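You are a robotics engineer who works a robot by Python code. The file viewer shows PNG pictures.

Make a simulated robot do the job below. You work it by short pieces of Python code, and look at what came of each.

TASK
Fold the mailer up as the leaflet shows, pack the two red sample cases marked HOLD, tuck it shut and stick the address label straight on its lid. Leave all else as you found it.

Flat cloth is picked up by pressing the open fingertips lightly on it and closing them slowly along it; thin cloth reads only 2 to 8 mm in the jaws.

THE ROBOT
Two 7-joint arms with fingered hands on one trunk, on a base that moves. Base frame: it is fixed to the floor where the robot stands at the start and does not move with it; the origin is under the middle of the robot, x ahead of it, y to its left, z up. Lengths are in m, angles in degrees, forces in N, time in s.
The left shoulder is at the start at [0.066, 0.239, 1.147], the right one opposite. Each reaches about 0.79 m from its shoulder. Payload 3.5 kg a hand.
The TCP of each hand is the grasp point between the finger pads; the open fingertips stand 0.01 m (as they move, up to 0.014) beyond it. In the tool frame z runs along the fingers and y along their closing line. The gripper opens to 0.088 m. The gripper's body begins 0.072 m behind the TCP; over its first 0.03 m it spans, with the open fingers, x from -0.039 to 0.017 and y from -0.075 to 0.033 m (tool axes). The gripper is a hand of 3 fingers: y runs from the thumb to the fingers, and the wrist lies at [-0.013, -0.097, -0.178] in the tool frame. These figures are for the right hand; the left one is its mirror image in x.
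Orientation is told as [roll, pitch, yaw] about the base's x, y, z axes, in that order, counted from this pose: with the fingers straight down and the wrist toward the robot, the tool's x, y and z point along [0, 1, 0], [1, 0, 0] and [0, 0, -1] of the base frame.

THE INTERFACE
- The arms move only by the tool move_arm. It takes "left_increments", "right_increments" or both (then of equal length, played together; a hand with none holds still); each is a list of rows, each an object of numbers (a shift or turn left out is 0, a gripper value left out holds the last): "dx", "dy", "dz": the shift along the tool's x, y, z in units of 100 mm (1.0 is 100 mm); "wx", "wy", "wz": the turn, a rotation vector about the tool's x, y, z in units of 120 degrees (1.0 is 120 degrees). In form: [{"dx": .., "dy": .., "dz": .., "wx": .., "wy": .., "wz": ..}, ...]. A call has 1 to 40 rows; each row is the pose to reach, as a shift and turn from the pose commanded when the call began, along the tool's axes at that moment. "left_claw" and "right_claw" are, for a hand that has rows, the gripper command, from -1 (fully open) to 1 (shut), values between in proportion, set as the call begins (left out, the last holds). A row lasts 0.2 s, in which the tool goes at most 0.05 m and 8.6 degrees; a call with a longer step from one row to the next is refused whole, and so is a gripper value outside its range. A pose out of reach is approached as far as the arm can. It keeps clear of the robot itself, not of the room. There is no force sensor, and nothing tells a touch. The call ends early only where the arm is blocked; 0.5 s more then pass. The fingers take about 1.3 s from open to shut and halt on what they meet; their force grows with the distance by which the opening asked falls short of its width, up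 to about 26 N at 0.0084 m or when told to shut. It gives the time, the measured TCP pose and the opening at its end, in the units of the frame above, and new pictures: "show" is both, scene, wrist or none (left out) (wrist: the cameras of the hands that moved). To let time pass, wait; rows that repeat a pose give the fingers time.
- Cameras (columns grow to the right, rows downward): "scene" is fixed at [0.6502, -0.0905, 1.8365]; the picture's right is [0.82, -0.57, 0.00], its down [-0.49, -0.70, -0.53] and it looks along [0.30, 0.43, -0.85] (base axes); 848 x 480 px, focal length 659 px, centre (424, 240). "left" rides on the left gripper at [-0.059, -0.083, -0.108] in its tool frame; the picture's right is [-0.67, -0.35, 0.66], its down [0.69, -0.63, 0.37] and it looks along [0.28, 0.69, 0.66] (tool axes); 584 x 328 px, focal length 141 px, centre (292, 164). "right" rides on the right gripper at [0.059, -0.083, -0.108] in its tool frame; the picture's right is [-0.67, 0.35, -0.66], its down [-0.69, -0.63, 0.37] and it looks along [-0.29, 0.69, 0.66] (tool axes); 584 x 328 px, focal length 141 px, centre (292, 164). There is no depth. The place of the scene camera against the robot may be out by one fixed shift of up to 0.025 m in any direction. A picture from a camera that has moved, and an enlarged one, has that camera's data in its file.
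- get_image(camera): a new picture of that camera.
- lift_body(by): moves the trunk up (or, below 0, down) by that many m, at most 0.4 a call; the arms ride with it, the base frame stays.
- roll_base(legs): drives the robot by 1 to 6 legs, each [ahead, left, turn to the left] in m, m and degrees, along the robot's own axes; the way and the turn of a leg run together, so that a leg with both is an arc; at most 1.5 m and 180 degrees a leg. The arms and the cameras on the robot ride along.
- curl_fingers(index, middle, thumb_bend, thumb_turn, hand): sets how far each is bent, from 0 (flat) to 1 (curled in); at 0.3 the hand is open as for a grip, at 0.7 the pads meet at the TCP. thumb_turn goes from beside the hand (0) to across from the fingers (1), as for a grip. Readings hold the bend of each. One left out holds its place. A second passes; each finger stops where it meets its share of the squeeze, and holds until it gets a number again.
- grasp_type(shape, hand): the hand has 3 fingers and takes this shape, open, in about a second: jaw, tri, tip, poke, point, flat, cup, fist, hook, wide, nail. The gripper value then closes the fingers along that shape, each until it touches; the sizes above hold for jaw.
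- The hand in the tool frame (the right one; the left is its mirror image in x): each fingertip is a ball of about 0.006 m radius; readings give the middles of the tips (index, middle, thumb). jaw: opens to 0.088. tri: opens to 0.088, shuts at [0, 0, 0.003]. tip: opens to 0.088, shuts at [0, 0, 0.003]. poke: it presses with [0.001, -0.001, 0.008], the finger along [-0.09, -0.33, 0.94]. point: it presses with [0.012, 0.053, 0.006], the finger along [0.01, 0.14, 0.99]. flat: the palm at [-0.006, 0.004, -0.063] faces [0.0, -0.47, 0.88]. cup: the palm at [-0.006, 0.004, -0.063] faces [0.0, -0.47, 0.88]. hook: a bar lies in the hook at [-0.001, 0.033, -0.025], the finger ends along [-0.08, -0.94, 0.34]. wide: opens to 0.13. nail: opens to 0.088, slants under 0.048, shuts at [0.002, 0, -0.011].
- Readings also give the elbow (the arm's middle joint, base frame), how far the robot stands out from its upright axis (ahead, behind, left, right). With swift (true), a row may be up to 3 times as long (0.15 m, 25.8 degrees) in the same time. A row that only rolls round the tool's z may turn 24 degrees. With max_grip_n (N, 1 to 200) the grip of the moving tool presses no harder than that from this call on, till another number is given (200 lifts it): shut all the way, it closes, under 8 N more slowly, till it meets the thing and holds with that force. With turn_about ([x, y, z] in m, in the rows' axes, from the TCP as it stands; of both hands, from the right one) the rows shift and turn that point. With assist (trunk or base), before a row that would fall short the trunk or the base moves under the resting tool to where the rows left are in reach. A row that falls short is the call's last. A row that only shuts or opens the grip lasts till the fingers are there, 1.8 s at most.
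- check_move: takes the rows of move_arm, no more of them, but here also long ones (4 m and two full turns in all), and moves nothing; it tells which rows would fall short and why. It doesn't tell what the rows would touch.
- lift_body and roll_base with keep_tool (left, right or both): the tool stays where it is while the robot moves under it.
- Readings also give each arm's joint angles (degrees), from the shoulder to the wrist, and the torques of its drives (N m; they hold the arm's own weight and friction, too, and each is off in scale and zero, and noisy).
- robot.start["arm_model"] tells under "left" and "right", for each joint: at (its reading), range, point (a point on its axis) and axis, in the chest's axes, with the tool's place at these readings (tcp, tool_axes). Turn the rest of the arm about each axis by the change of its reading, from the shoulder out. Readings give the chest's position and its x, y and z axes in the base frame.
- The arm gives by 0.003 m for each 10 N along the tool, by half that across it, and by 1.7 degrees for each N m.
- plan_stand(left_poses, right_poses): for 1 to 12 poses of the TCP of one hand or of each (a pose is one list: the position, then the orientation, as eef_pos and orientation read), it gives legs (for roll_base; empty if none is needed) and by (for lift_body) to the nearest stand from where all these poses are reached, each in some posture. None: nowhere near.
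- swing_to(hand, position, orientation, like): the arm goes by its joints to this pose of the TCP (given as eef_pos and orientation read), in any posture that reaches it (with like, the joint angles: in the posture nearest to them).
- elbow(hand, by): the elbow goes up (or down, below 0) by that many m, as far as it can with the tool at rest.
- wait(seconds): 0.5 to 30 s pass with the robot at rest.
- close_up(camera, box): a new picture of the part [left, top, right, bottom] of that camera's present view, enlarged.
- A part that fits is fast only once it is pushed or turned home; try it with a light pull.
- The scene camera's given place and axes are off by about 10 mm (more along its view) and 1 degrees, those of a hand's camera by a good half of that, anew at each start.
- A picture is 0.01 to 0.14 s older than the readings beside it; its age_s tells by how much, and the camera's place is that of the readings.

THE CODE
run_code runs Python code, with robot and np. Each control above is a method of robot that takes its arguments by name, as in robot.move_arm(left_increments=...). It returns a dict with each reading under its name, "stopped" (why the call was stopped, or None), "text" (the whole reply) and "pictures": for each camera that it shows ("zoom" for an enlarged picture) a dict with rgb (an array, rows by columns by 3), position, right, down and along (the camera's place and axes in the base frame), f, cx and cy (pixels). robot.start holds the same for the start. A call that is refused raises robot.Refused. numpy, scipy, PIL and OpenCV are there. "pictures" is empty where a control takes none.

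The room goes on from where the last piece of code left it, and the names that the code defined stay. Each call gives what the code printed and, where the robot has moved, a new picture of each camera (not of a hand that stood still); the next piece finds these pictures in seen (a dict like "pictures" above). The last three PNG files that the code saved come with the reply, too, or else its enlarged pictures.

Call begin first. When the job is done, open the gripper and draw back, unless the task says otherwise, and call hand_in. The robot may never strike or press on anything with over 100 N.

Request:
begin()

```text
The code runs in /workdir/runs/start0.
time: 0.0
left_eef_pos: [0.4656, 0.3135, 1.0335]
left_orientation: [0.0, 0.0, -0.1]
left_grip_width: 0.0876
left_shape: jaw
left_bend: [0.3, 0.3, 0.3, 0.97]
left_fingertips: [[-0.0046, 0.0489, 0.0021], [0.008, 0.0501, 0.0032], [0.0002, -0.0502, 0.0007]]
left_joint angles: [43.2, 86.0, -18.8, 126.0, 97.2, -93.3, 79.1]
left_joint torques: [8.05, 7.95, 5.1, -0.92, -0.37, 0.21, 0.02]
left_elbow: [0.1693, 0.5225, 1.153]
right_eef_pos: [0.5713, -0.0805, 1.096]
right_orientation: [0.0, 0.1, -0.1]
right_grip_width: 0.0874
right_shape: jaw
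right_bend: [0.3, 0.3, 0.3, 0.97]
right_fingertips: [[0.0052, 0.0489, 0.0027], [-0.0081, 0.0504, 0.0016], [-0.0003, -0.0502, 0.0011]]
right_joint angles: [111.5, 52.5, -81.8, 96.6, -131.3, 89.9, -134.6]
right_joint torques: [13.34, 3.49, 5.29, -0.92, -0.31, -0.34, 0.07]
right_elbow: [0.3337, -0.3456, 1.2659]
trunk travel left (down, up): [-0.225, 0.23]
robot x, y, heading: [0.004, -0.0022, 0.0]
stands out: [0.635, 0.241, 0.593, 0.411]
chest position: [0.0159, 0.0014, 1.1483]
chest axes: [[0.9897, -0.0001, -0.1429], [0.0, 1.0, -0.0009], [0.1429, 0.0009, 0.9897]]
at 0 s; pictures: scene, right, left
```

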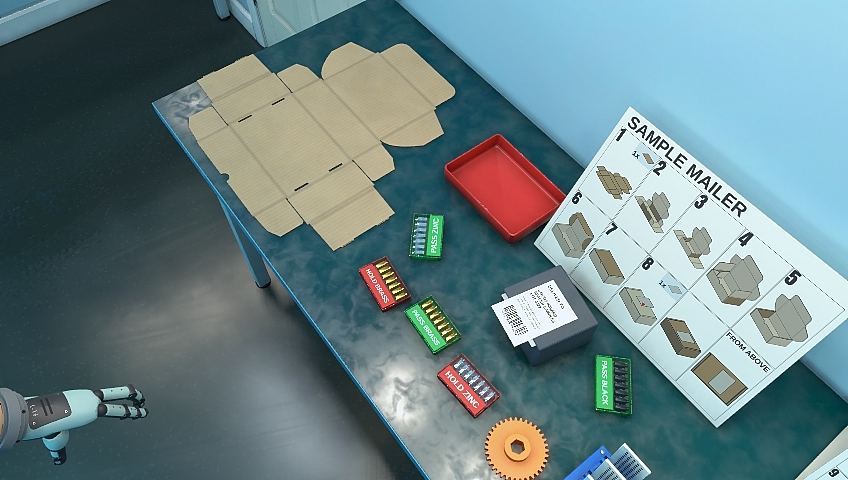

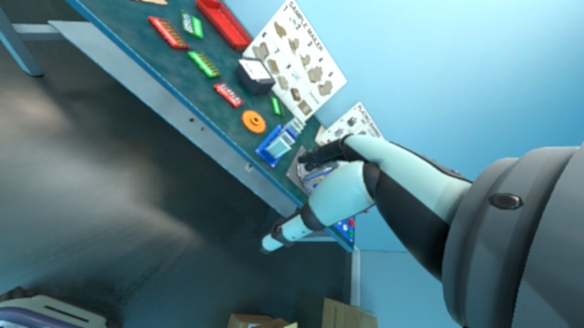

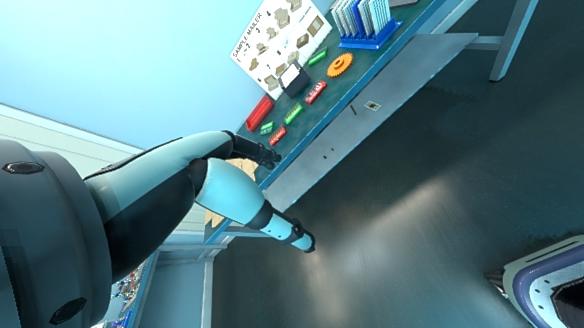

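```python
from PIL import Image
import time, json
def save(p, name): Image.fromarray(np.asarray(p['rgb']).astype(np.uint8)).save(name)
r=robot.close_up(camera='scene', box=[530,100,848,430]); save(r['pictures']['zoom'],'a.png')
print({k:v for k,v in r['pictures']['zoom'].items() if k!='rgb'}, r['pictures']['zoom']['rgb'].shape)
r=robot.close_up(camera='scene', box=[170,30,470,260]); save(r['pictures']['zoom'],'b.png')
r=robot.close_up(camera='scene', box=[340,190,660,430]); save(r['pictures']['zoom'],'c.png')
print(robot.start.keys())
print(robot.start['arm_model'])
print({k:v for k,v in robot.start['pictures']['scene'].items() if k!='rgb'})
```

```text
{'position': array([ 0.6502, -0.0905,  1.8365]), 'right': array([ 0.8188, -0.5741,  0.    ]), 'down': array([-0.4881, -0.696 , -0.5266]), 'along': array([ 0.3023,  0.4311, -0.8501]), 'f': 959.1, 'cx': 231.3, 'cy': 203.6, 'age_s': 0.024} (480, 848, 3)
dict_keys(['stopped', 'text', 'time', 'left_eef_pos', 'left_orientation', 'left_grip_width', 'left_shape', 'left_bend', 'left_fingertips', 'left_joint angles', 'left_joint torques', 'left_elbow', 'right_eef_pos', 'right_orientation', 'right_grip_width', 'right_shape', 'right_bend', 'right_fingertips', 'right_joint angles', 'right_joint torques', 'right_elbow', 'trunk travel left (down, up)', 'robot x, y, heading', 'stands out', 'chest position', 'chest axes', 'pictures', 'arm_model'])
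{'left': {'at': [43.19, 86.05, -18.8, 126.02, 97.24, -93.32, 79.07], 'range': [[-66.0, 170.0], [-23.0, 147.0], [-147.0, 147.0], [2.0, 144.0], [-164.0, 164.0], [-164.0, 164.0], [-172.0, 172.0]], 'point': [[0.0362, 0.1719, 0.001], [0.0498, 0.2377, 0.0062], [0.0721, 0.3253, 0.0086], [0.1499, 0.5226, 0.025], [0.2238, 0.4715, 0.0586], [0.3363, 0.3233, 0.115], [0.3754, 0.3233, 0.0764]], 'axis': [[0.0011, -0.9551, -0.2964], [0.727, -0.2028, 0.656], [-0.2466, -0.9688, -0.0261], [0.3724, -0.0699, -0.9255], [-0.5786, 0.7622, -0.2903], [-0.9534, -0.1641, -0.2533], [-0.7112, -0.0009, 0.703]], 'slides': [False, False, False, False, False, False, False], 'tcp': [0.4579, 0.3108, -0.0469], 'tool_axes': [[-0.0001, 1.0, 0.0012], [0.9894, -0.0001, 0.145], [0.145, 0.0012, -0.9894]]}, 'right': {'at': [111.48, 52.46, -81.76, 96.58, -131.32, 89.95, -134.6], 'range': [[-66.0, 170.0], [-23.0, 147.0], [-147.0, 147.0], [2.0, 144.0], [-164.0, 164.0], [-164.0, 164.0], [-172.0, 172.0]], 'point': [[0.0362, -0.1741, 0.0007], [0.0547, -0.2334, 0.0267], [0.1232, -0.2753, 0.0681], [0.2969, -0.3478, 0.1673], [0.3558, -0.274, 0.1842], [0.4314, -0.0951, 0.1915], [0.4705, -0.095, 0.1528]], 'axis': [[-0.0008, -0.9556, 0.2946], [0.3691, -0.2741, -0.8881], [0.7583, -0.4636, 0.4583], [-0.4422, 0.1506, 0.8842], [0.3888, 0.9205, 0.0377], [-0.0783, 0.6087, -0.7895], [0.7109, 0.001, -0.7033]], 'slides': [False, False, False, False, False, False, False], 'tcp': [0.5529, -0.0822, 0.0296], 'tool_axes': [[-0.0004, 1.0, 0.001], [0.9895, 0.0002, 0.1446], [0.1446, 0.0011, -0.9895]]}}
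{'position': array([ 0.6502, -0.0905,  1.8365]), 'right': array([ 0.8188, -0.5741,  0.    ]), 'down': array([-0.4881, -0.696 , -0.5266]), 'along': array([ 0.3023,  0.4311, -0.8501]), 'f': 659.4, 'cx': 424.0, 'cy': 240.0, 'age_s': 0.024}
at 0 s; pictures: a.png, b.png, c.png
```

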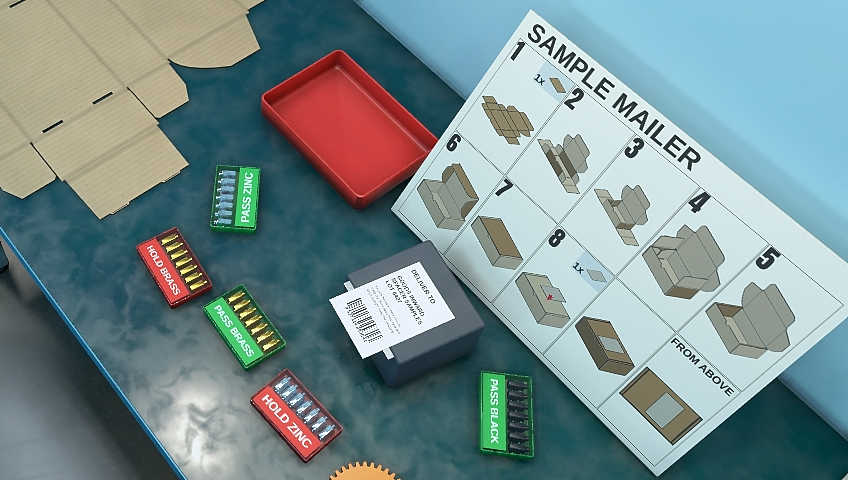

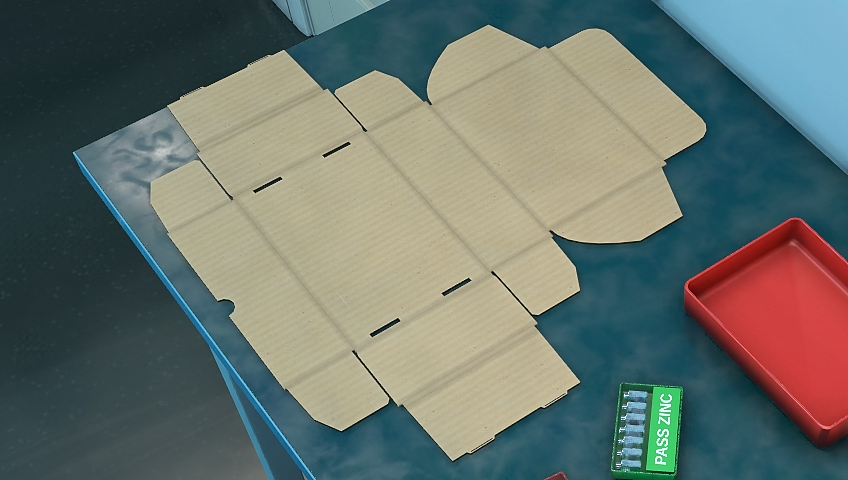

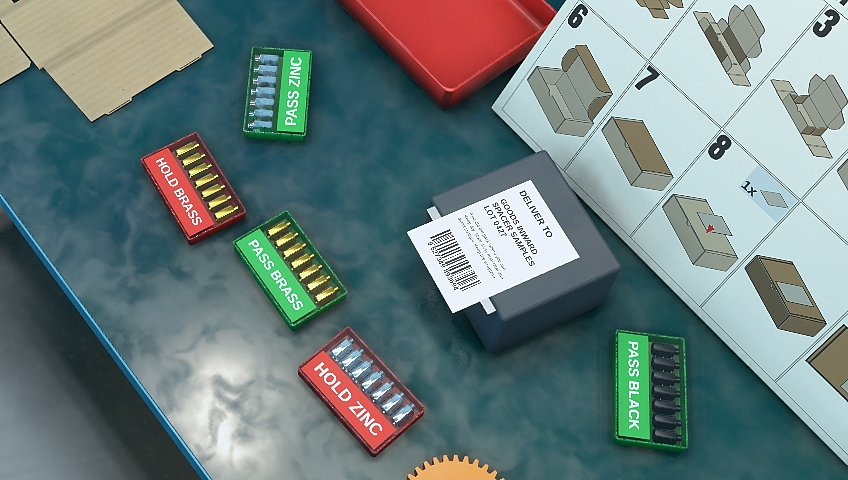

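```python
import cv2
def zoom(box, name=None, cam='scene'):
    r=robot.close_up(camera=cam, box=box); p=r['pictures']['zoom']
    if name: save(p,name)
    return p
zoom([580,140,720,230],'a.png')
zoom([660,210,820,350],'b.png')
zoom([540,195,680,330],'c.png')
```

```text
at 0 s; pictures: a.png, b.png, c.png
```

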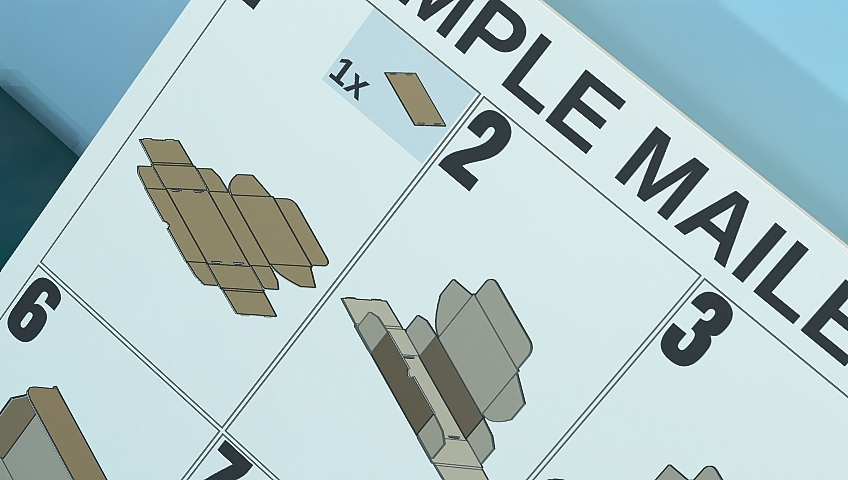

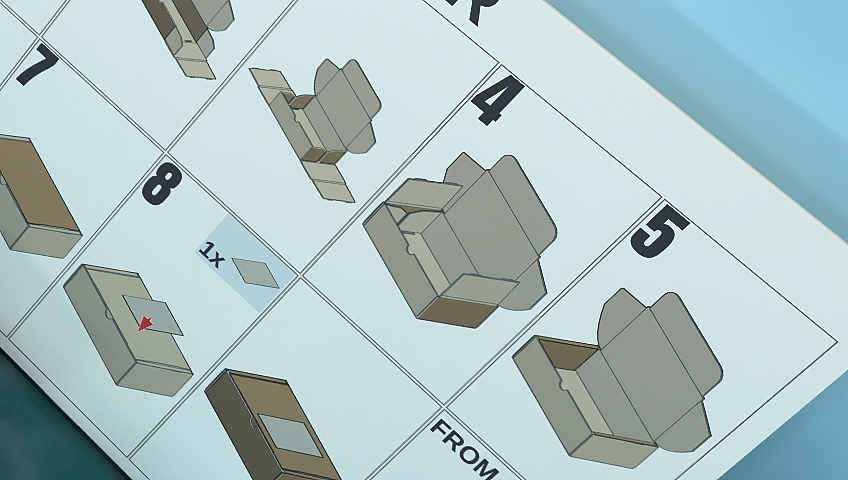

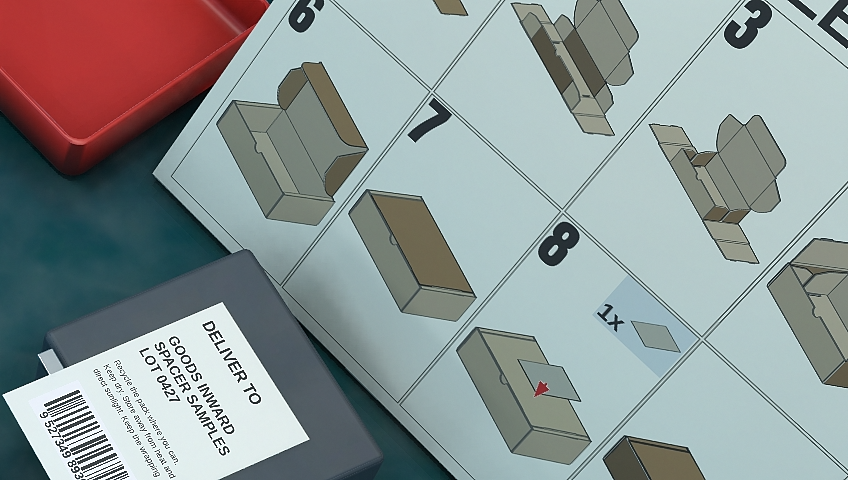

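```python
def stitch(x0,y0,x1,y1,S=6):
    W=int((x1-x0)*S);H=int((y1-y0)*S)
    out=np.zeros((H,W,3),np.uint8)
    y=y0
    while y<y1:
        x=x0
        while x<x1:
            xx=min(x,848-141); yy=min(y,480-80)
            p=zoom([xx,yy,xx+141,yy+80])
            s=p['f']/659.4
            # map out px -> zoom px
            M=np.array([[s/S,0,(x0-424)*s+p['cx']],[0,s/S,(y0-240)*s+p['cy']]])
            w=cv2.warpAffine(p['rgb'],M,(W,H),flags=cv2.INTER_LINEAR|cv2.WARP_INVERSE_MAP)
            m=cv2.warpAffine(np.ones((480,848),np.uint8)*255,M,(W,H),flags=cv2.INTER_NEAREST|cv2.WARP_INVERSE_MAP)
            m=cv2.erode(m,np.ones((3,3),np.uint8))
            out[m>0]=w[m>0]
            x+=135
        y+=75
    return out
L=stitch(530,100,848,430)
src=(np.float32([[630,107],[870,298],[718,427],[534,244]])-[530,100])*6
dst=np.float32([[0,0],[1800,0],[1800,1200],[0,1200]])
Hh=cv2.getPerspectiveTransform(src.astype(np.float32),dst)
R_=cv2.warpPerspective(L,Hh,(1800,1200))
Image.fromarray(R_).save('a.png')
```

```text
at 0 s; pictures: a.png
```

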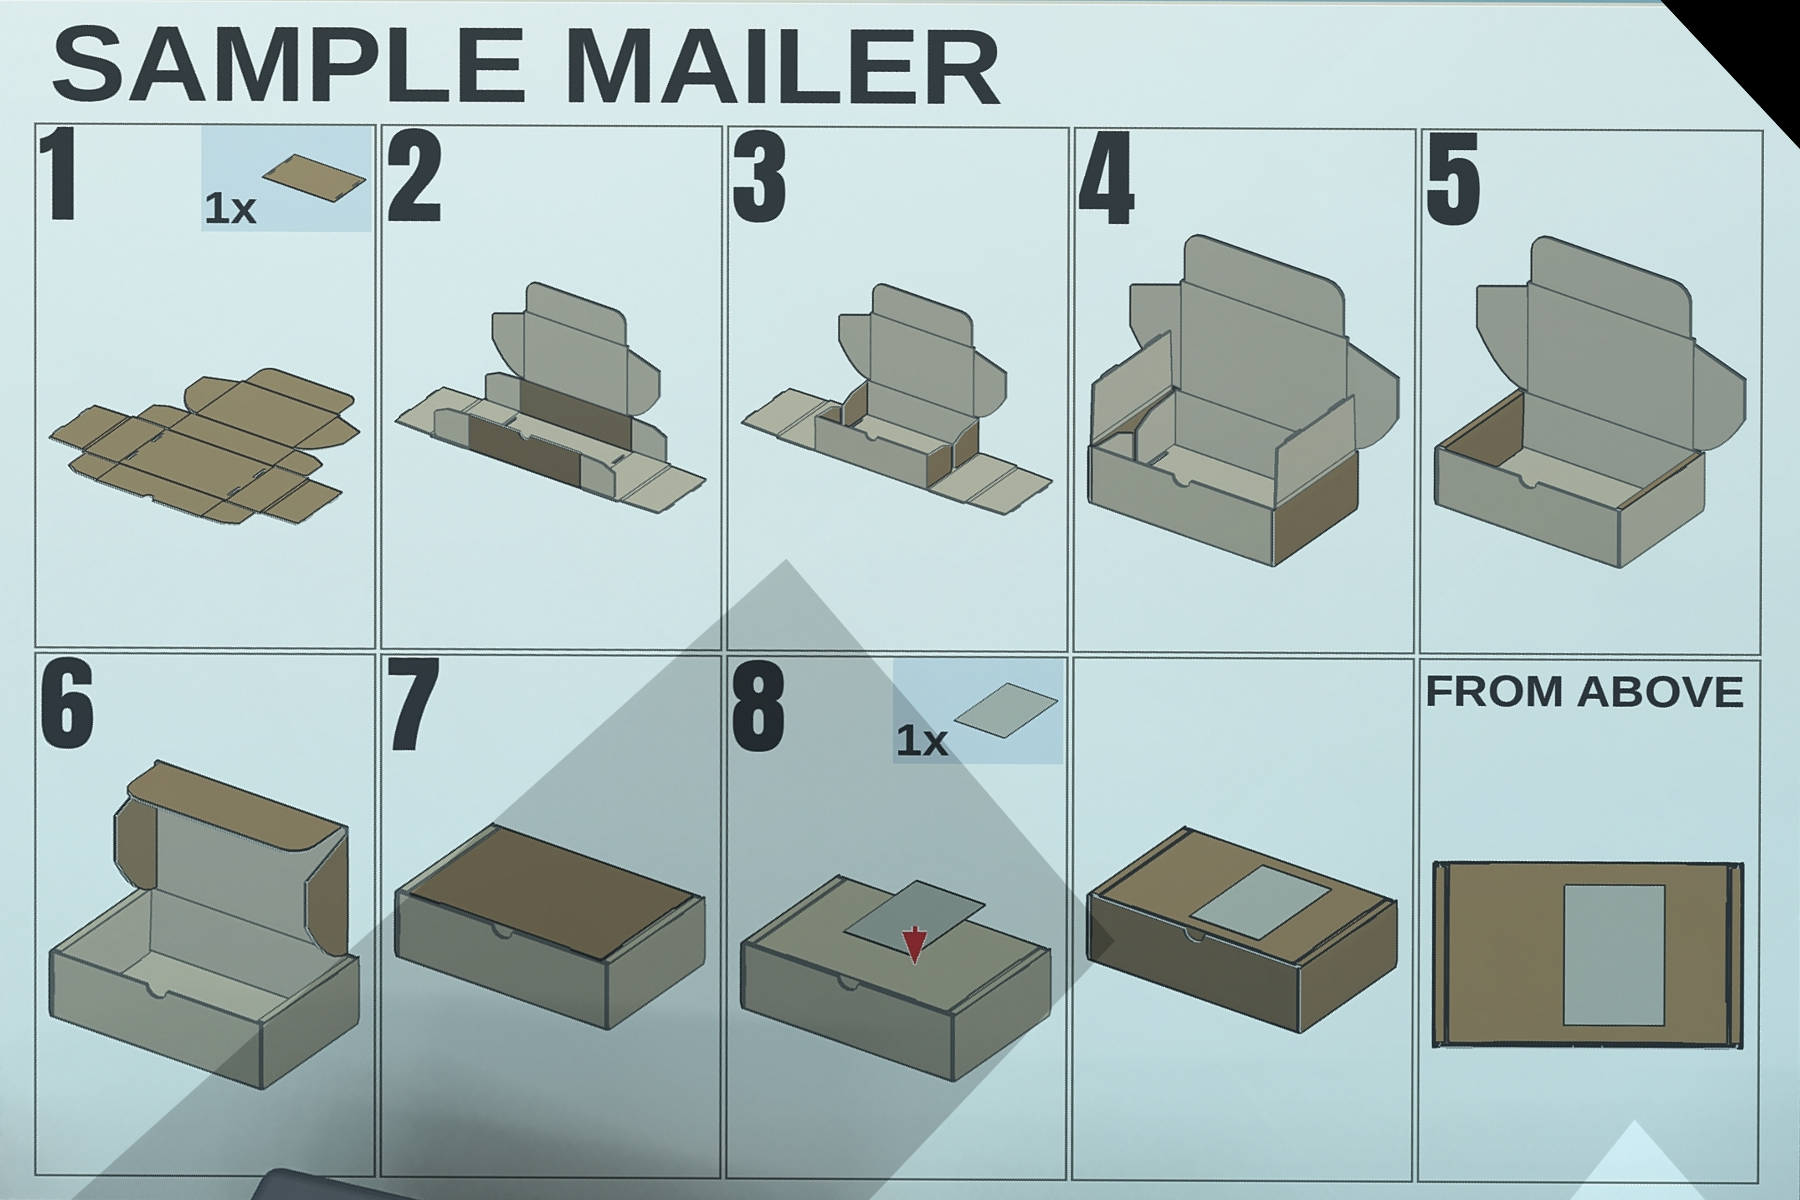

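```python
from scipy.spatial.transform import Rotation as Rot
np.set_printoptions(precision=4, suppress=True, linewidth=160)
def ray(p,u,v):
    d=np.array(p['along'])+np.array(p['right'])*(u-p['cx'])/p['f']+np.array(p['down'])*(v-p['cy'])/p['f']
    return np.array(p['position']), d/np.linalg.norm(d)
def onz(p,u,v,z):
    o,d=ray(p,u,v); return o+d*(z-o[2])/d[2]
def proj(p,X):
    X=np.asarray(X,float)-np.array(p['position'])
    z=X@np.array(p['along'])
    return np.stack([p['cx']+p['f']*(X@np.array(p['right']))/z, p['cy']+p['f']*(X@np.array(p['down']))/z],-1)
def tri(obs):
    A=np.zeros((3,3));b=np.zeros(3)
    rs=[ray(*o) for o in obs]
    for o,d in rs:
        P=np.eye(3)-np.outer(d,d);A+=P;b+=P@o
    X=np.linalg.solve(A,b)
    return X,[float(np.linalg.norm(np.cross(X-o,d))) for o,d in rs]
P0=robot.start['pictures']
print(tri([(P0['scene'],517,448),(P0['right'],254,122),(P0['left'],340,65)]))
print(tri([(P0['scene'],469,385),(P0['right'],228,95),(P0['left'],315,92)]))
print(tri([(P0['scene'],384,283),(P0['right'],168,33),(P0['left'],277,136)]))
def topview(p,z,x0,x1,y0,y1,res=0.001):
    # picture up=+x, left=+y
    xs=np.arange(x1,x0,-res); ys=np.arange(y1,y0,-res)
    X,Y=np.meshgrid(xs,ys,indexing='ij')
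    uv=proj(p,np.stack([X,Y,np.full_like(X,z)],-1)).astype(np.float32)
    return cv2.remap(np.asarray(p['rgb']),uv[...,0],uv[...,1],cv2.INTER_CUBIC)
for z in (0.75,0.8,0.85,0.9):
    print(z,onz(P0['scene'],152,103,z),onz(P0['scene'],430,480,z),onz(P0['scene'],300,150,z))
```

```text
(array([0.913 , 0.0357, 0.8133]), [0.005791683644203901, 0.003649374379226268, 0.003165661355824327])
(array([0.9132, 0.1589, 0.8159]), [0.003399903236758773, 0.0048094671869660785, 0.0032943084665475273])
(array([0.905 , 0.3886, 0.8207]), [0.00379681209181407, 0.005196343656305435, 0.002972323585692215])
0.75 [0.747  1.1014 0.75  ] [0.788  0.0895 0.75  ] [0.9503 0.7947 0.75  ]
0.8 [0.7425 1.0465 0.8   ] [0.7816 0.0812 0.8   ] [0.9365 0.754  0.8   ]
0.85 [0.738  0.9917 0.85  ] [0.7753 0.0729 0.85  ] [0.9227 0.7132 0.85  ]
0.9 [0.7336 0.9368 0.9   ] [0.769  0.0646 0.9   ] [0.9089 0.6725 0.9   ]
at 0 s; pictures: none, as the robot has not moved
```

```python
def grid_top(img,x0,x1,y0,y1,res,step=0.05):
    img=img.copy()
    for x in np.arange(np.ceil(x0/step)*step,x1,step):
        r=int(round((x1-x)/res)); cv2.line(img,(0,r),(12,r),(255,255,0),1); cv2.putText(img,'%.2f'%x,(14,r+4),0,0.45,(255,255,0),1)
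        for y in np.arange(np.ceil(y0/step)*step,y1,step):
            c=int(round((y1-y)/res)); cv2.drawMarker(img,(c,r),(255,0,255),cv2.MARKER_CROSS,7,1)
    for y in np.arange(np.ceil(y0/step)*step,y1,step):
        c=int(round((y1-y)/res)); cv2.line(img,(c,0),(c,12),(255,255,0),1); cv2.putText(img,'%.2f'%y,(c-15,26),0,0.45,(255,255,0),1)
    return img
def stitched_cam(x0,y0,x1,y1,S=6):
    img=stitch(x0,y0,x1,y1,S)
    p=dict(P0['scene']); p['rgb']=img; p['f']=659.4*S; p['cx']=(424-x0)*S; p['cy']=(240-y0)*S
    return p
SP=stitched_cam(140,10,480,270)
T=topview(SP,0.80,0.70,1.25,0.40,1.10,0.0005)
Image.fromarray(grid_top(T,0.70,1.25,0.40,1.10,0.0005)).save('a.png')
T=topview(P0['scene'],0.80,0.60,1.40,-0.3,1.15,0.001)
Image.fromarray(grid_top(T,0.60,1.40,-0.3,1.15,0.001,0.1)).save('b.png')
```

```text
at 0 s; pictures: a.png, b.png
```

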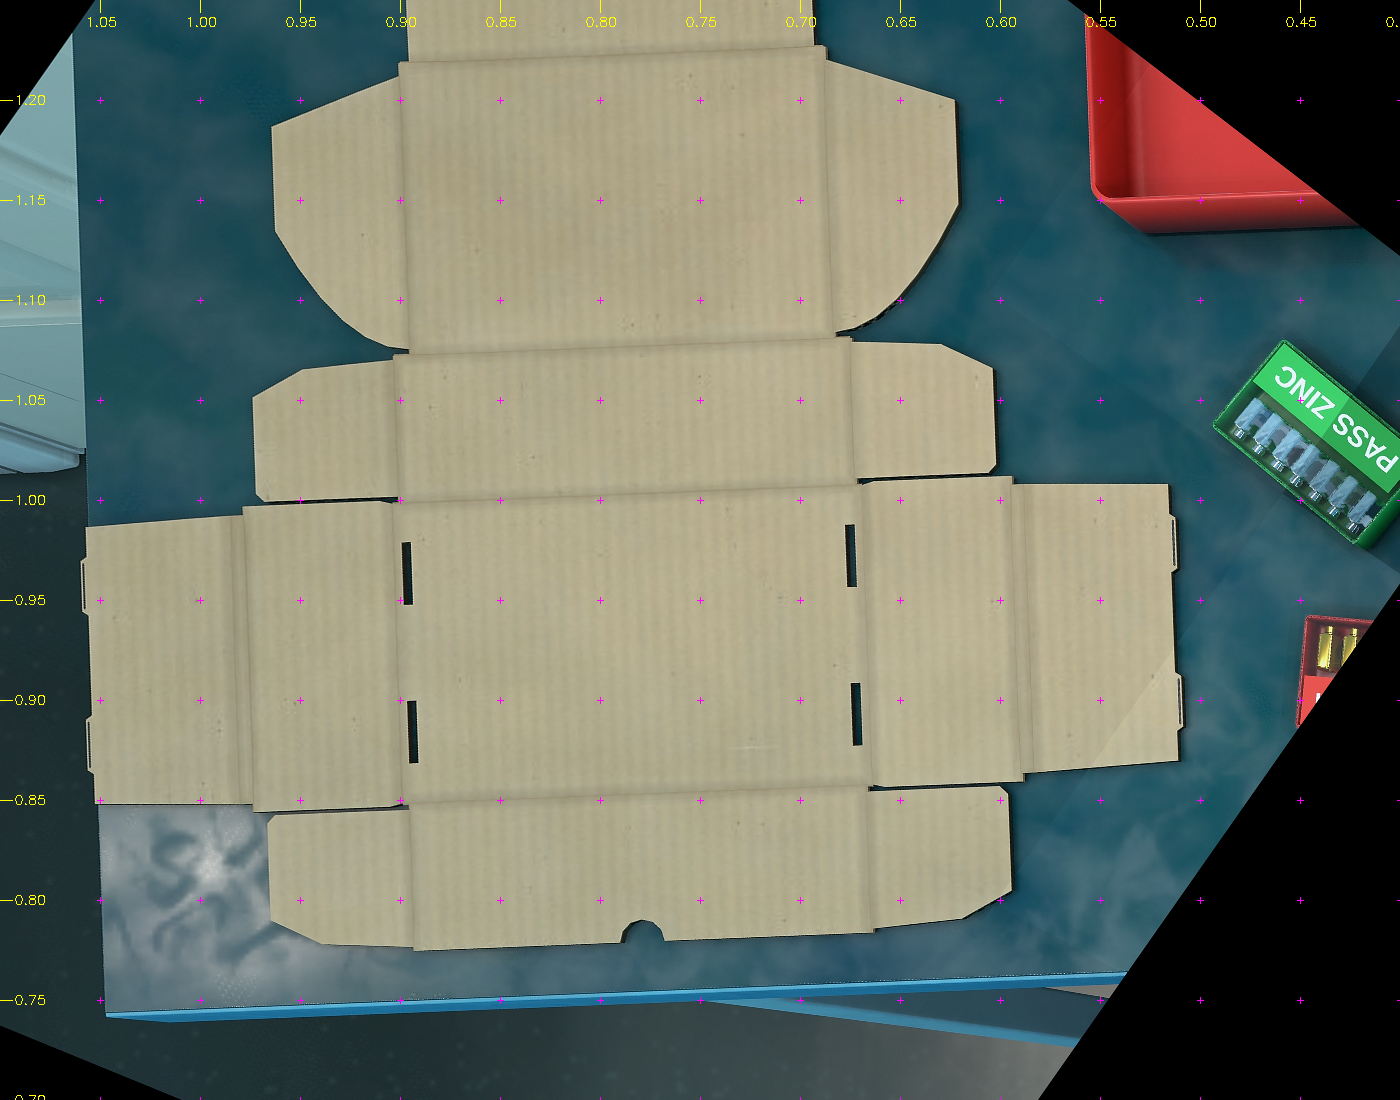

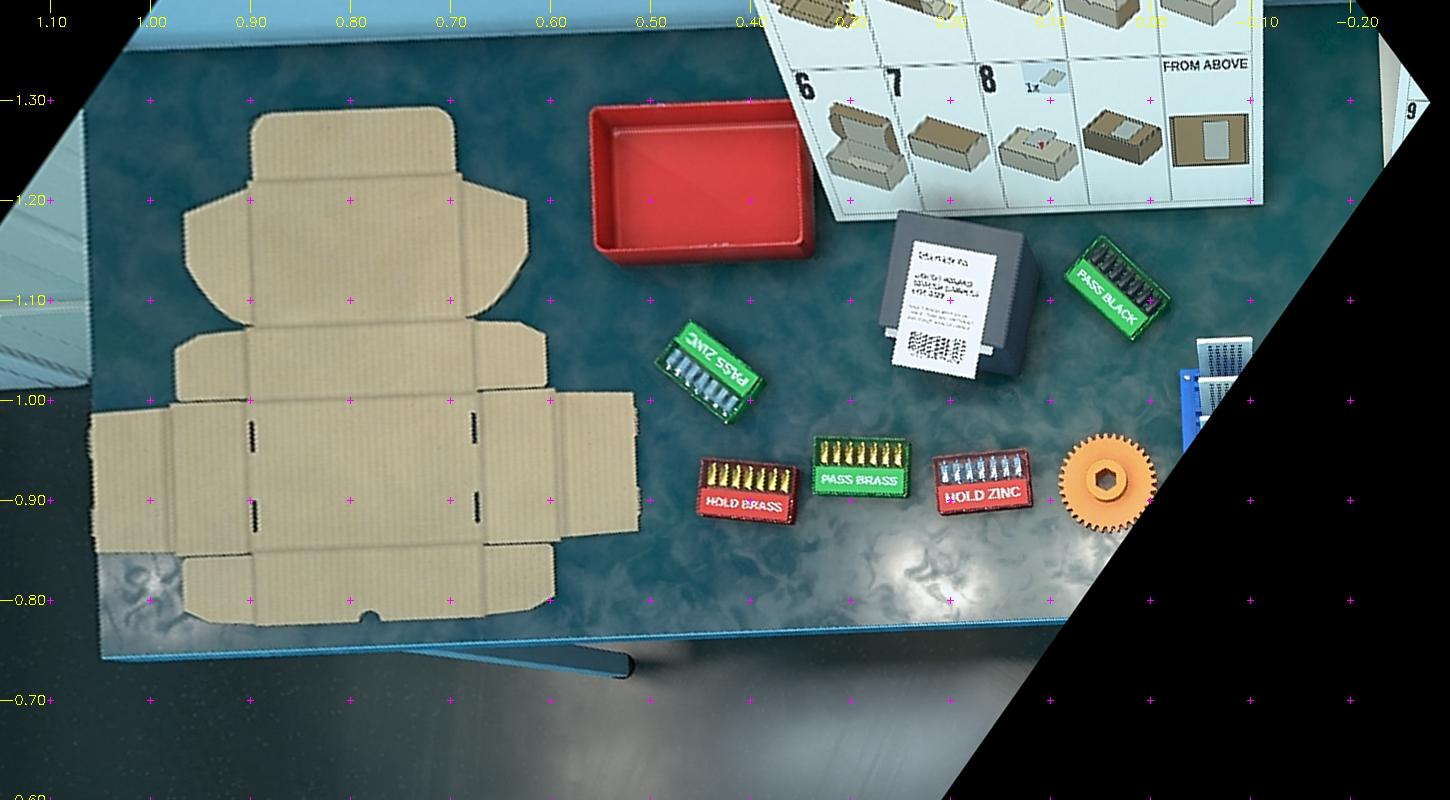

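```python
R0=np.array([[0,1,0],[1,0,0],[0,0,-1.]]).T
def RPY(r=0,p=0,y=0): return Rot.from_euler('xyz',[r,p,y],degrees=True).as_matrix()@R0
def toRPY(R): return Rot.from_matrix(R@R0.T).as_euler('xyz',degrees=True)
def rot(axis,deg):
    a=np.array(axis,float); return Rot.from_rotvec(a/np.linalg.norm(a)*np.radians(deg)).as_matrix()
ST={'r':robot.start}
CMD={}
def meas(h): 
    r=ST['r']; return np.array(r[h+'_eef_pos'],float), RPY(*r[h+'_orientation'])
def sync(h=None):
    for k in ([h] if h else ['left','right']): CMD[k]=meas(k)
sync()
def upd(r):
    ST['r']=r
    if r.get('stopped'): print('STOPPED:',r['stopped'])
    return r
def err(h):
    p,R=meas(h); pc,Rc=CMD[h]
    return (p-pc)*1000, np.degrees(Rot.from_matrix(R@Rc.T).as_rotvec())
def status(hs=('left','right')):
    r=ST['r']
    for h in hs:
        e=err(h)
        print(h,'pos',np.array(r[h+'_eef_pos']),'ori',r[h+'_orientation'],'w',r[h+'_grip_width'],'err mm',np.round(e[0],1),'deg',np.round(e[1],1),'\n   q',r[h+'_joint angles'],'elbow',r[h+'_elbow'])
def interp(a,b,t):
    p=a[0]+(b[0]-a[0])*t
    w=Rot.from_matrix(a[1].T@b[1]).as_rotvec()
    return p,a[1]@Rot.from_rotvec(w*t).as_matrix()
def nsteps(a,b,v,w):
    d=np.linalg.norm(b[0]-a[0]); an=np.degrees(np.linalg.norm(Rot.from_matrix(a[1].T@b[1]).as_rotvec()))
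    return max(1,int(np.ceil(max(d/v,an/w)-1e-6)))
def rows_for(base,poses):
    out=[]
    for p,R in poses:
        d=base[1].T@(p-base[0])/0.1; w=np.degrees(Rot.from_matrix(base[1].T@R).as_rotvec())/120
        out.append(dict(dx=float(d[0]),dy=float(d[1]),dz=float(d[2]),wx=float(w[0]),wy=float(w[1]),wz=float(w[2])))
    return out
def norm_path(h,path):
    if isinstance(path,tuple): path=[path]
    out=[];last=CMD[h]
    for p,R in path:
        last=(np.array(last[0] if p is None else p,float), last[1] if R is None else R); out.append(last)
    return out
def dense(paths,v,w):
    hs=list(paths); n=max(len(paths[h]) for h in hs)
    for h in hs: paths[h]=paths[h]+[paths[h][-1]]*(n-len(paths[h]))
    out={h:[] for h in hs}; last={h:CMD[h] for h in hs}
    for i in range(n):
        k=max(nsteps(last[h],paths[h][i],v,w) for h in hs)
        for h in hs:
            out[h]+=[interp(last[h],paths[h][i],(j+1)/k) for j in range(k)]; last[h]=paths[h][i]
    return out
def go(left=None,right=None,v=0.03,w=7,show='none',**kw):
    paths={h:norm_path(h,p) for h,p in (('left',left),('right',right)) if p is not None}
    D=dense(paths,v,w); n=len(next(iter(D.values())))
    i=0
    while i<n:
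        j=min(n,i+40)
        # keep total turn in a call below 170 deg
        for h in D:
            for k in range(i,j):
                if np.degrees(np.linalg.norm(Rot.from_matrix(CMD[h][1].T@D[h][k][1]).as_rotvec()))>165: j=k;break
        a={h+'_increments':rows_for(CMD[h],D[h][i:j]) for h in D}
        if j==n and show!='none': a['show']=show
        r=upd(robot.move_arm(**a,**kw))
        if r.get('stopped'):
            for h in D: sync(h)
            print(r['text'][:600]); return r
        for h in D: CMD[h]=D[h][j-1]
        i=j
    return r
def check(left=None,right=None,v=0.04,w=8):
    paths={h:norm_path(h,p) for h,p in (('left',left),('right',right)) if p is not None}
    n=max(len(p) for p in paths.values())
    a={h+'_increments':rows_for(CMD[h],paths[h]+[paths[h][-1]]*(n-len(paths[h]))) for h in paths}
    r=robot.check_move(**a); return r['text']
def tips(h):
    p,R=meas(h); return p+np.array(ST['r'][h+'_fingertips'])@R.T
def pic(cam='scene'):
    return robot.get_image(camera=cam)['pictures'][cam]
r=go(left=([0.42,0.25,1.06],RPY()),right=([0.42,-0.25,1.06],RPY()))
status()
print(r['text'])
r=upd(robot.roll_base(legs=[[0,0.78,0],[0.30,0,0]])); sync()
print(r['text'])
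```

```text
left pos [0.4185 0.2485 1.062 ] ori [0.0, 0.0, -0.1] w 0.0876 err mm [-1.5 -1.5  2. ] deg [ 0.   0.  -0.1] 
   q [59.3, 85.5, -27.2, 137.7, 106.7, -105.6, 99.8] elbow [0.1942, 0.5125, 1.1779]
right pos [ 0.4199 -0.2534  1.0596] ori [0.0, 0.1, -0.1] w 0.0875 err mm [-0.1 -3.4 -0.4] deg [ 0.   0.1 -0.1] 
   q [102.1, 97.5, -79.2, 139.1, -128.4, 81.7, -132.5] elbow [0.1635, -0.5063, 1.2597]
time: 2.8
left_eef_pos: [0.4185, 0.2485, 1.062]
left_orientation: [0.0, 0.0, -0.1]
left_grip_width: 0.0876
left_shape: jaw
left_bend: [0.3, 0.3, 0.3, 0.97]
left_fingertips: [[-0.0046, 0.0489, 0.0021], [0.008, 0.0501, 0.0032], [0.0002, -0.0502, 0.0007]]
left_joint angles: [59.3, 85.5, -27.2, 137.7, 106.7, -105.6, 99.8]
left_joint torques: [7.81, 6.23, 4.45, -1.45, -0.4, 0.2, -0.03]
left_elbow: [0.1942, 0.5125, 1.1779]
right_eef_pos: [0.4199, -0.2534, 1.0596]
right_orientation: [0.0, 0.1, -0.1]
right_grip_width: 0.0875
right_shape: jaw
right_bend: [0.3, 0.3, 0.3, 0.97]
right_fingertips: [[0.0052, 0.0489, 0.0027], [-0.0081, 0.0504, 0.0016], [-0.0003, -0.0502, 0.0011]]
right_joint angles: [102.1, 97.5, -79.2, 139.1, -128.4, 81.7, -132.5]
right_joint torques: [6.17, 0.46, 4.36, -1.64, -0.3, -0.32, 0.09]
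right_elbow: [0.1635, -0.5063, 1.2597]
left joints allow a turn about the tool's z of: [110.0, -50.0]
right joints allow a turn about the tool's z of: [340.0, -30.0]
trunk travel left (down, up): [-0.225, 0.23]
robot x, y, heading: [0.004, -0.0022, 0.0]
stands out: [0.484, 0.241, 0.576, 0.576]
chest position: [0.0147, -0.0005, 1.1481]
chest axes: [[0.9899, 0.0, -0.142], [0.0, 1.0, 0.0002], [0.142, -0.0002, 0.9899]]
time: 9.2
left_eef_pos: [0.7154, 1.0516, 1.0616]
left_orientation: [-0.1, 0.1, 0.7]
left_grip_width: 0.0876
left_shape: jaw
left_bend: [0.3, 0.3, 0.3, 0.97]
left_fingertips: [[-0.0046, 0.0489, 0.0021], [0.008, 0.0501, 0.0032], [0.0002, -0.0502, 0.0007]]
left_joint angles: [59.4, 85.4, -27.3, 137.6, 106.7, -105.7, 99.8]
left_joint torques: [8.42, 6.39, 4.56, -1.39, -0.35, 0.2, 0.04]
left_elbow: [0.4855, 1.3117, 1.1743]
right_eef_pos: [0.7237, 0.5516, 1.0594]
right_orientation: [0.0, 0.3, 0.7]
right_grip_width: 0.0875
right_shape: jaw
right_bend: [0.3, 0.3, 0.3, 0.97]
right_fingertips: [[0.0052, 0.0489, 0.0027], [-0.0081, 0.0504, 0.0016], [-0.0003, -0.0502, 0.0011]]
right_joint angles: [102.1, 97.4, -79.2, 139.1, -128.3, 81.9, -132.6]
right_joint torques: [7.21, 1.44, 4.9, -1.11, -0.31, -0.2, 0.13]
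right_elbow: [0.4687, 0.2954, 1.2558]
trunk travel left (down, up): [-0.225, 0.23]
robot x, y, heading: [0.297, 0.7951, 0.7]
stands out: [0.485, 0.256, 0.576, 0.575]
chest position: [0.3145, 0.7974, 1.1475]
chest axes: [[0.9896, 0.0125, -0.1435], [-0.0126, 0.9999, 0.0], [0.1435, 0.0018, 0.9896]]
at 9 s; pictures: scene, right, left
```

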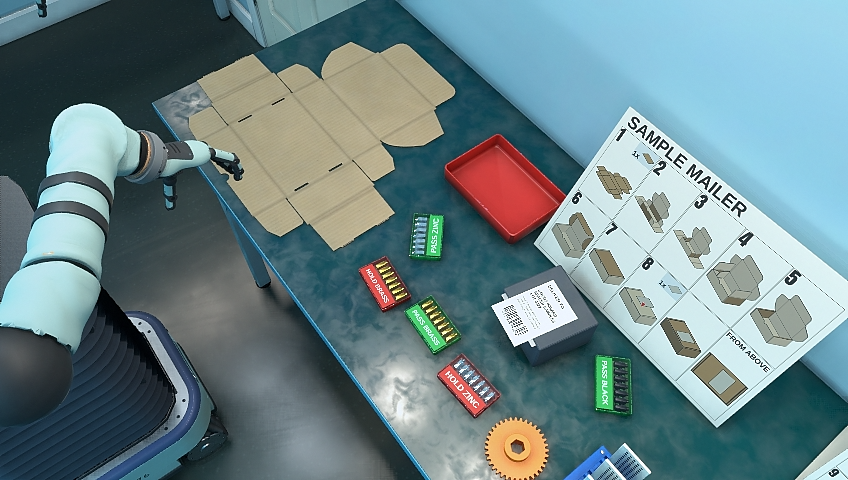

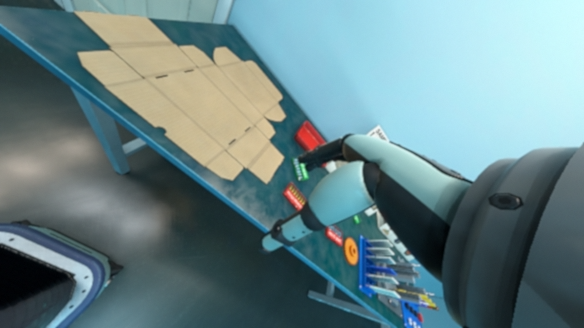

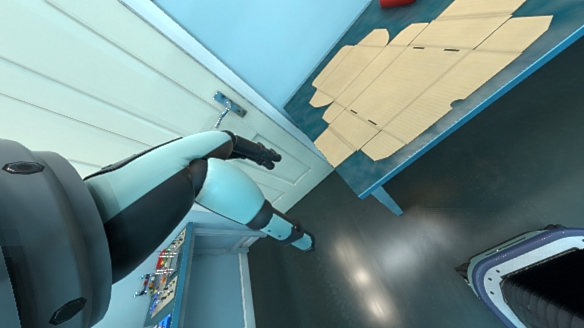

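```python
def zoom_at(X,half=70,name=None,cam='scene',p=None):
    if p is None: p=P0['scene'] if cam=='scene' else pic(cam)
    u,v=proj(p,X); W,H=(848,480) if cam=='scene' else (584,328)
    hw=half; hh=half*H/W
    u=min(max(u,hw),W-hw); v=min(max(v,hh),H-hh)
    return zoom([int(round(u-hw)),int(round(v-hh)),int(round(u+hw)),int(round(v+hh))],name,cam)
def mark(p,Xs,name=None,col=(255,0,0),rad=0.006):
    img=np.ascontiguousarray(p['rgb']).copy()
    for X in np.atleast_2d(Xs):
        u,v=proj(p,X); d=(X-p['position'])@p['along']
        cv2.circle(img,(int(round(u*16)),int(round(v*16))),int(16*p['f']*rad/d),col,1,cv2.LINE_AA,4)
    if name: Image.fromarray(img).save(name)
    return img
go(right=([0.90,0.52,0.95],RPY(0,0,0)),left=([0.85,1.05,0.97],RPY()))
status()
p=zoom_at(meas('right')[0]+[-0.03,0,0.05],90); mark(p,tips('right'),'a.png')
zoom([0,0,292,164],'b.png','right')
zoom([292,0,584,164],'c.png','left')
```

```text
left pos [0.8497 1.0523 0.9699] ori [0.1, 0.1, 0.2] w 0.0875 err mm [-0.3  2.3 -0.1] deg [0.1 0.1 0.2] 
   q [56.2, 62.3, -35.3, 109.8, 81.2, -97.8, 79.6] elbow [0.5531, 1.2615, 1.0768]
right pos [0.8964 0.5206 0.9492] ori [0.1, -0.2, 0.2] w 0.0877 err mm [-3.6  0.6 -0.8] deg [ 0.1 -0.2  0.2] 
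   q [87.1, 74.2, -83.9, 99.1, -131.6, 60.6, -138.8] elbow [0.5731, 0.3346, 1.1956]
at 11 s; pictures: scene, right, left, a.png, b.png, c.png
```

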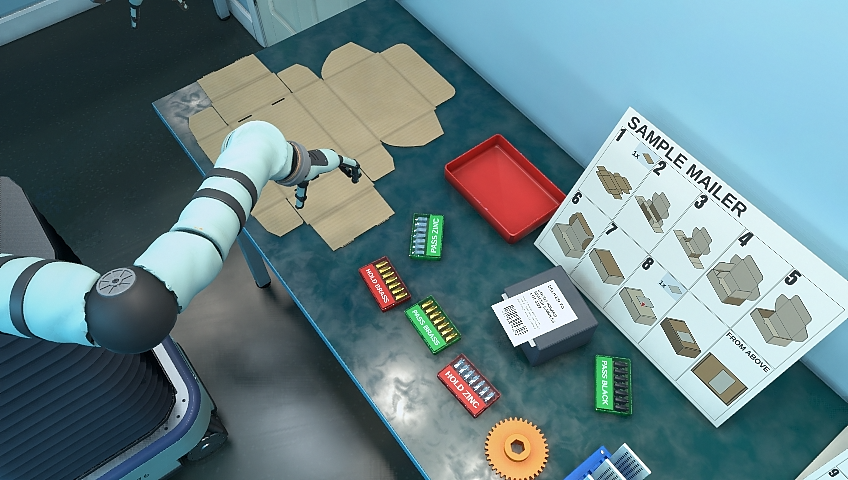

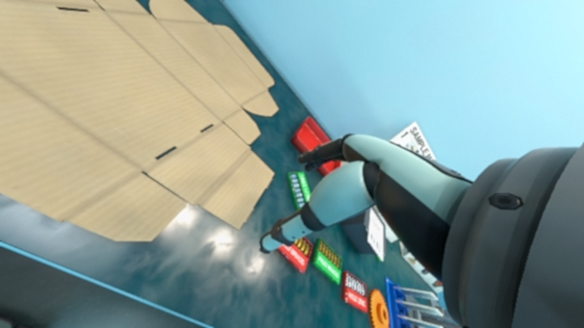

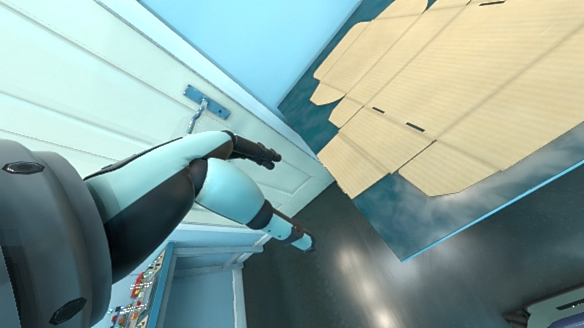

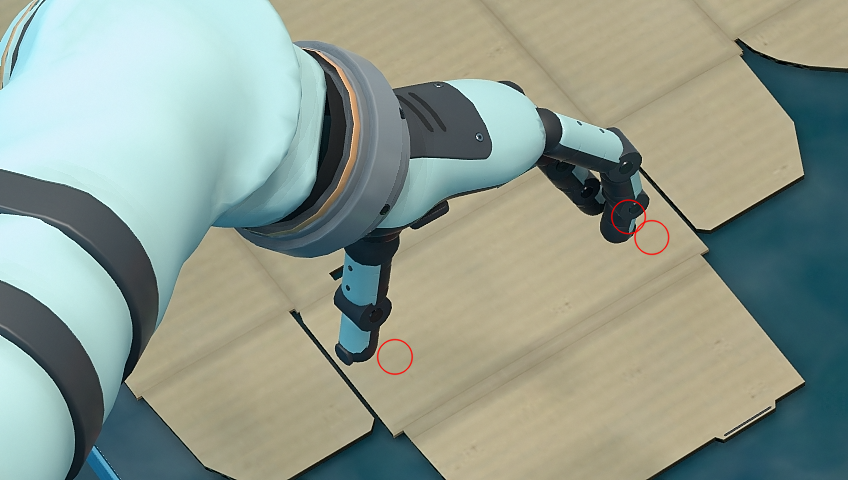

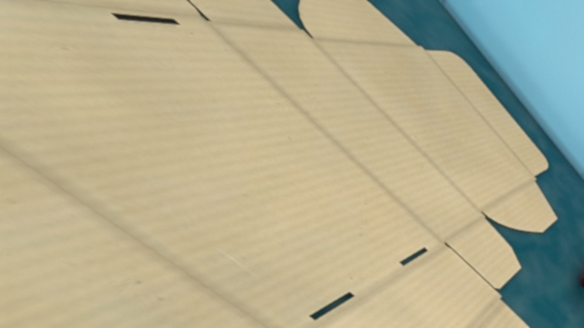

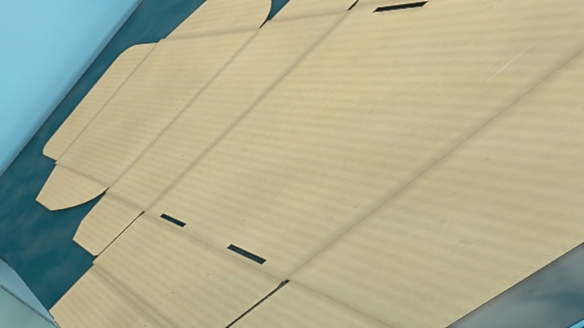

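```python
def hires(cam,S=3,box=None):
    p0=pic(cam); H,W=p0['rgb'].shape[:2]
    x0,y0,x1,y1=box if box else (0,0,W,H)
    OW,OH=int((x1-x0)*S),int((y1-y0)*S)
    out=np.zeros((OH,OW,3),np.uint8)
    tw=int(np.ceil(W/S))+2; th=int(np.ceil(H/S))+2
    for y in range(y0,y1,th-2):
        for x in range(x0,x1,tw-2):
            xx=max(0,min(x-1,W-tw)); yy=max(0,min(y-1,H-th))
            p=zoom([xx,yy,xx+tw,yy+th],None,cam); s=p['f']/p0['f']
            M=np.array([[s/S,0,(x0+0.5/S-p0['cx'])*s+p['cx']-0.5],[0,s/S,(y0+0.5/S-p0['cy'])*s+p['cy']-0.5]])
            w=cv2.warpAffine(p['rgb'],M,(OW,OH),flags=cv2.INTER_LINEAR|cv2.WARP_INVERSE_MAP,borderMode=cv2.BORDER_REPLICATE)
            m=cv2.warpAffine(np.full((H,W),255,np.uint8),M,(OW,OH),flags=cv2.INTER_NEAREST|cv2.WARP_INVERSE_MAP)
            out[m>0]=w[m>0]
    q=dict(p0); q['rgb']=out; q['f']=p0['f']*S; q['cx']=(p0['cx']-x0)*S; q['cy']=(p0['cy']-y0)*S; q['cam']=cam
    return q
VIEWS=[]
t0=time.time()
posesets=[(([0.92,1.02,0.95],RPY(0,0,0)),([0.92,0.55,0.95],RPY(0,0,0))),
 (([0.95,0.98,1.0],RPY(0,25,0)),([0.95,0.58,1.0],RPY(0,25,0))),
 (([0.86,0.96,0.90],RPY(0,10,-20)),([0.86,0.60,0.90],RPY(0,10,20))),
 (([1.0,1.05,0.92],RPY(10,15,-40)),([1.0,0.55,0.92],RPY(-10,15,40)))]
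for l,r_ in posesets:
    go(left=l,right=r_); status()
    for h in ('left','right'):
        q=hires(h,2); q['tool']=meas(h); VIEWS.append(q)
print(time.time()-t0)
save(VIEWS[-1],'a.png'); save(VIEWS[-2],'b.png')
```

```text
left pos [0.9212 1.0211 0.9463] ori [0.1, 0.2, 0.3] w 0.0875 err mm [ 1.2  1.1 -3.7] deg [0.1 0.2 0.3] 
   q [62.6, 49.2, -39.5, 90.2, 73.2, -92.6, 70.8] elbow [0.6009, 1.205, 1.0657]
right pos [0.9177 0.5494 0.9495] ori [0.1, -0.1, 0.2] w 0.0877 err mm [-2.3 -0.6 -0.5] deg [ 0.1 -0.1  0.2] 
   q [88.9, 68.0, -85.0, 93.9, -131.9, 61.6, -138.1] elbow [0.5963, 0.3611, 1.191]
left pos [0.9499 0.9809 0.9964] ori [0.2, 25.0, 0.2] w 0.0875 err mm [-0.1  0.9 -3.6] deg [0.2 0.  0.1] 
   q [88.0, 31.7, -42.6, 44.8, 98.4, -115.3, 62.4] elbow [0.6662, 1.0873, 1.1396]
right pos [0.9426 0.5727 0.9907] ori [-0.2, 20.7, -0.1] w 0.0877 err mm [-7.4 -7.3 -9.3] deg [-0.2 -4.3 -0. ] 
   q [103.4, 51.3, -94.5, 61.1, -102.3, 81.1, -171.8] elbow [0.6489, 0.4488, 1.2232]
left pos [0.8565 0.9597 0.9014] ori [0.2, 9.8, -19.7] w 0.0875 err mm [-3.5 -0.3  1.4] deg [ 0.1 -0.3  0.3] 
   q [59.3, 44.7, -40.3, 96.2, 82.9, -97.6, 59.7] elbow [0.5956, 1.1917, 1.0344]
right pos [0.8617 0.5918 0.8848] ori [-1.3, 5.8, 19.8] w 0.0877 err mm [  1.7  -8.2 -15.2] deg [ 0.2 -4.4 -0. ] 
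   q [90.9, 66.3, -95.6, 100.7, -125.0, 49.9, -145.5] elbow [0.6054, 0.3654, 1.1877]
left pos [0.9281 1.0041 0.9113] ori [5.4, 12.3, -29.8] w 0.0875 err mm [-71.9 -45.9  -8.7] deg [-5.2  0.3 11.3] 
   q [66.5, 40.2, -37.9, 72.3, 85.3, -93.9, 29.2] elbow [0.6237, 1.1608, 1.0557]
right pos [0.9206 0.5723 0.8993] ori [-7.0, 7.7, 28.4] w 0.0877 err mm [-79.4  22.3 -20.7] deg [  6.5  -4.4 -12.2] 
   q [106.3, 56.5, -118.6, 82.4, -92.1, 34.8, -170.6] elbow [0.6333, 0.4222, 1.2333]
62.97703218460083
at 17 s; pictures: scene, right, left, a.png, b.png
```

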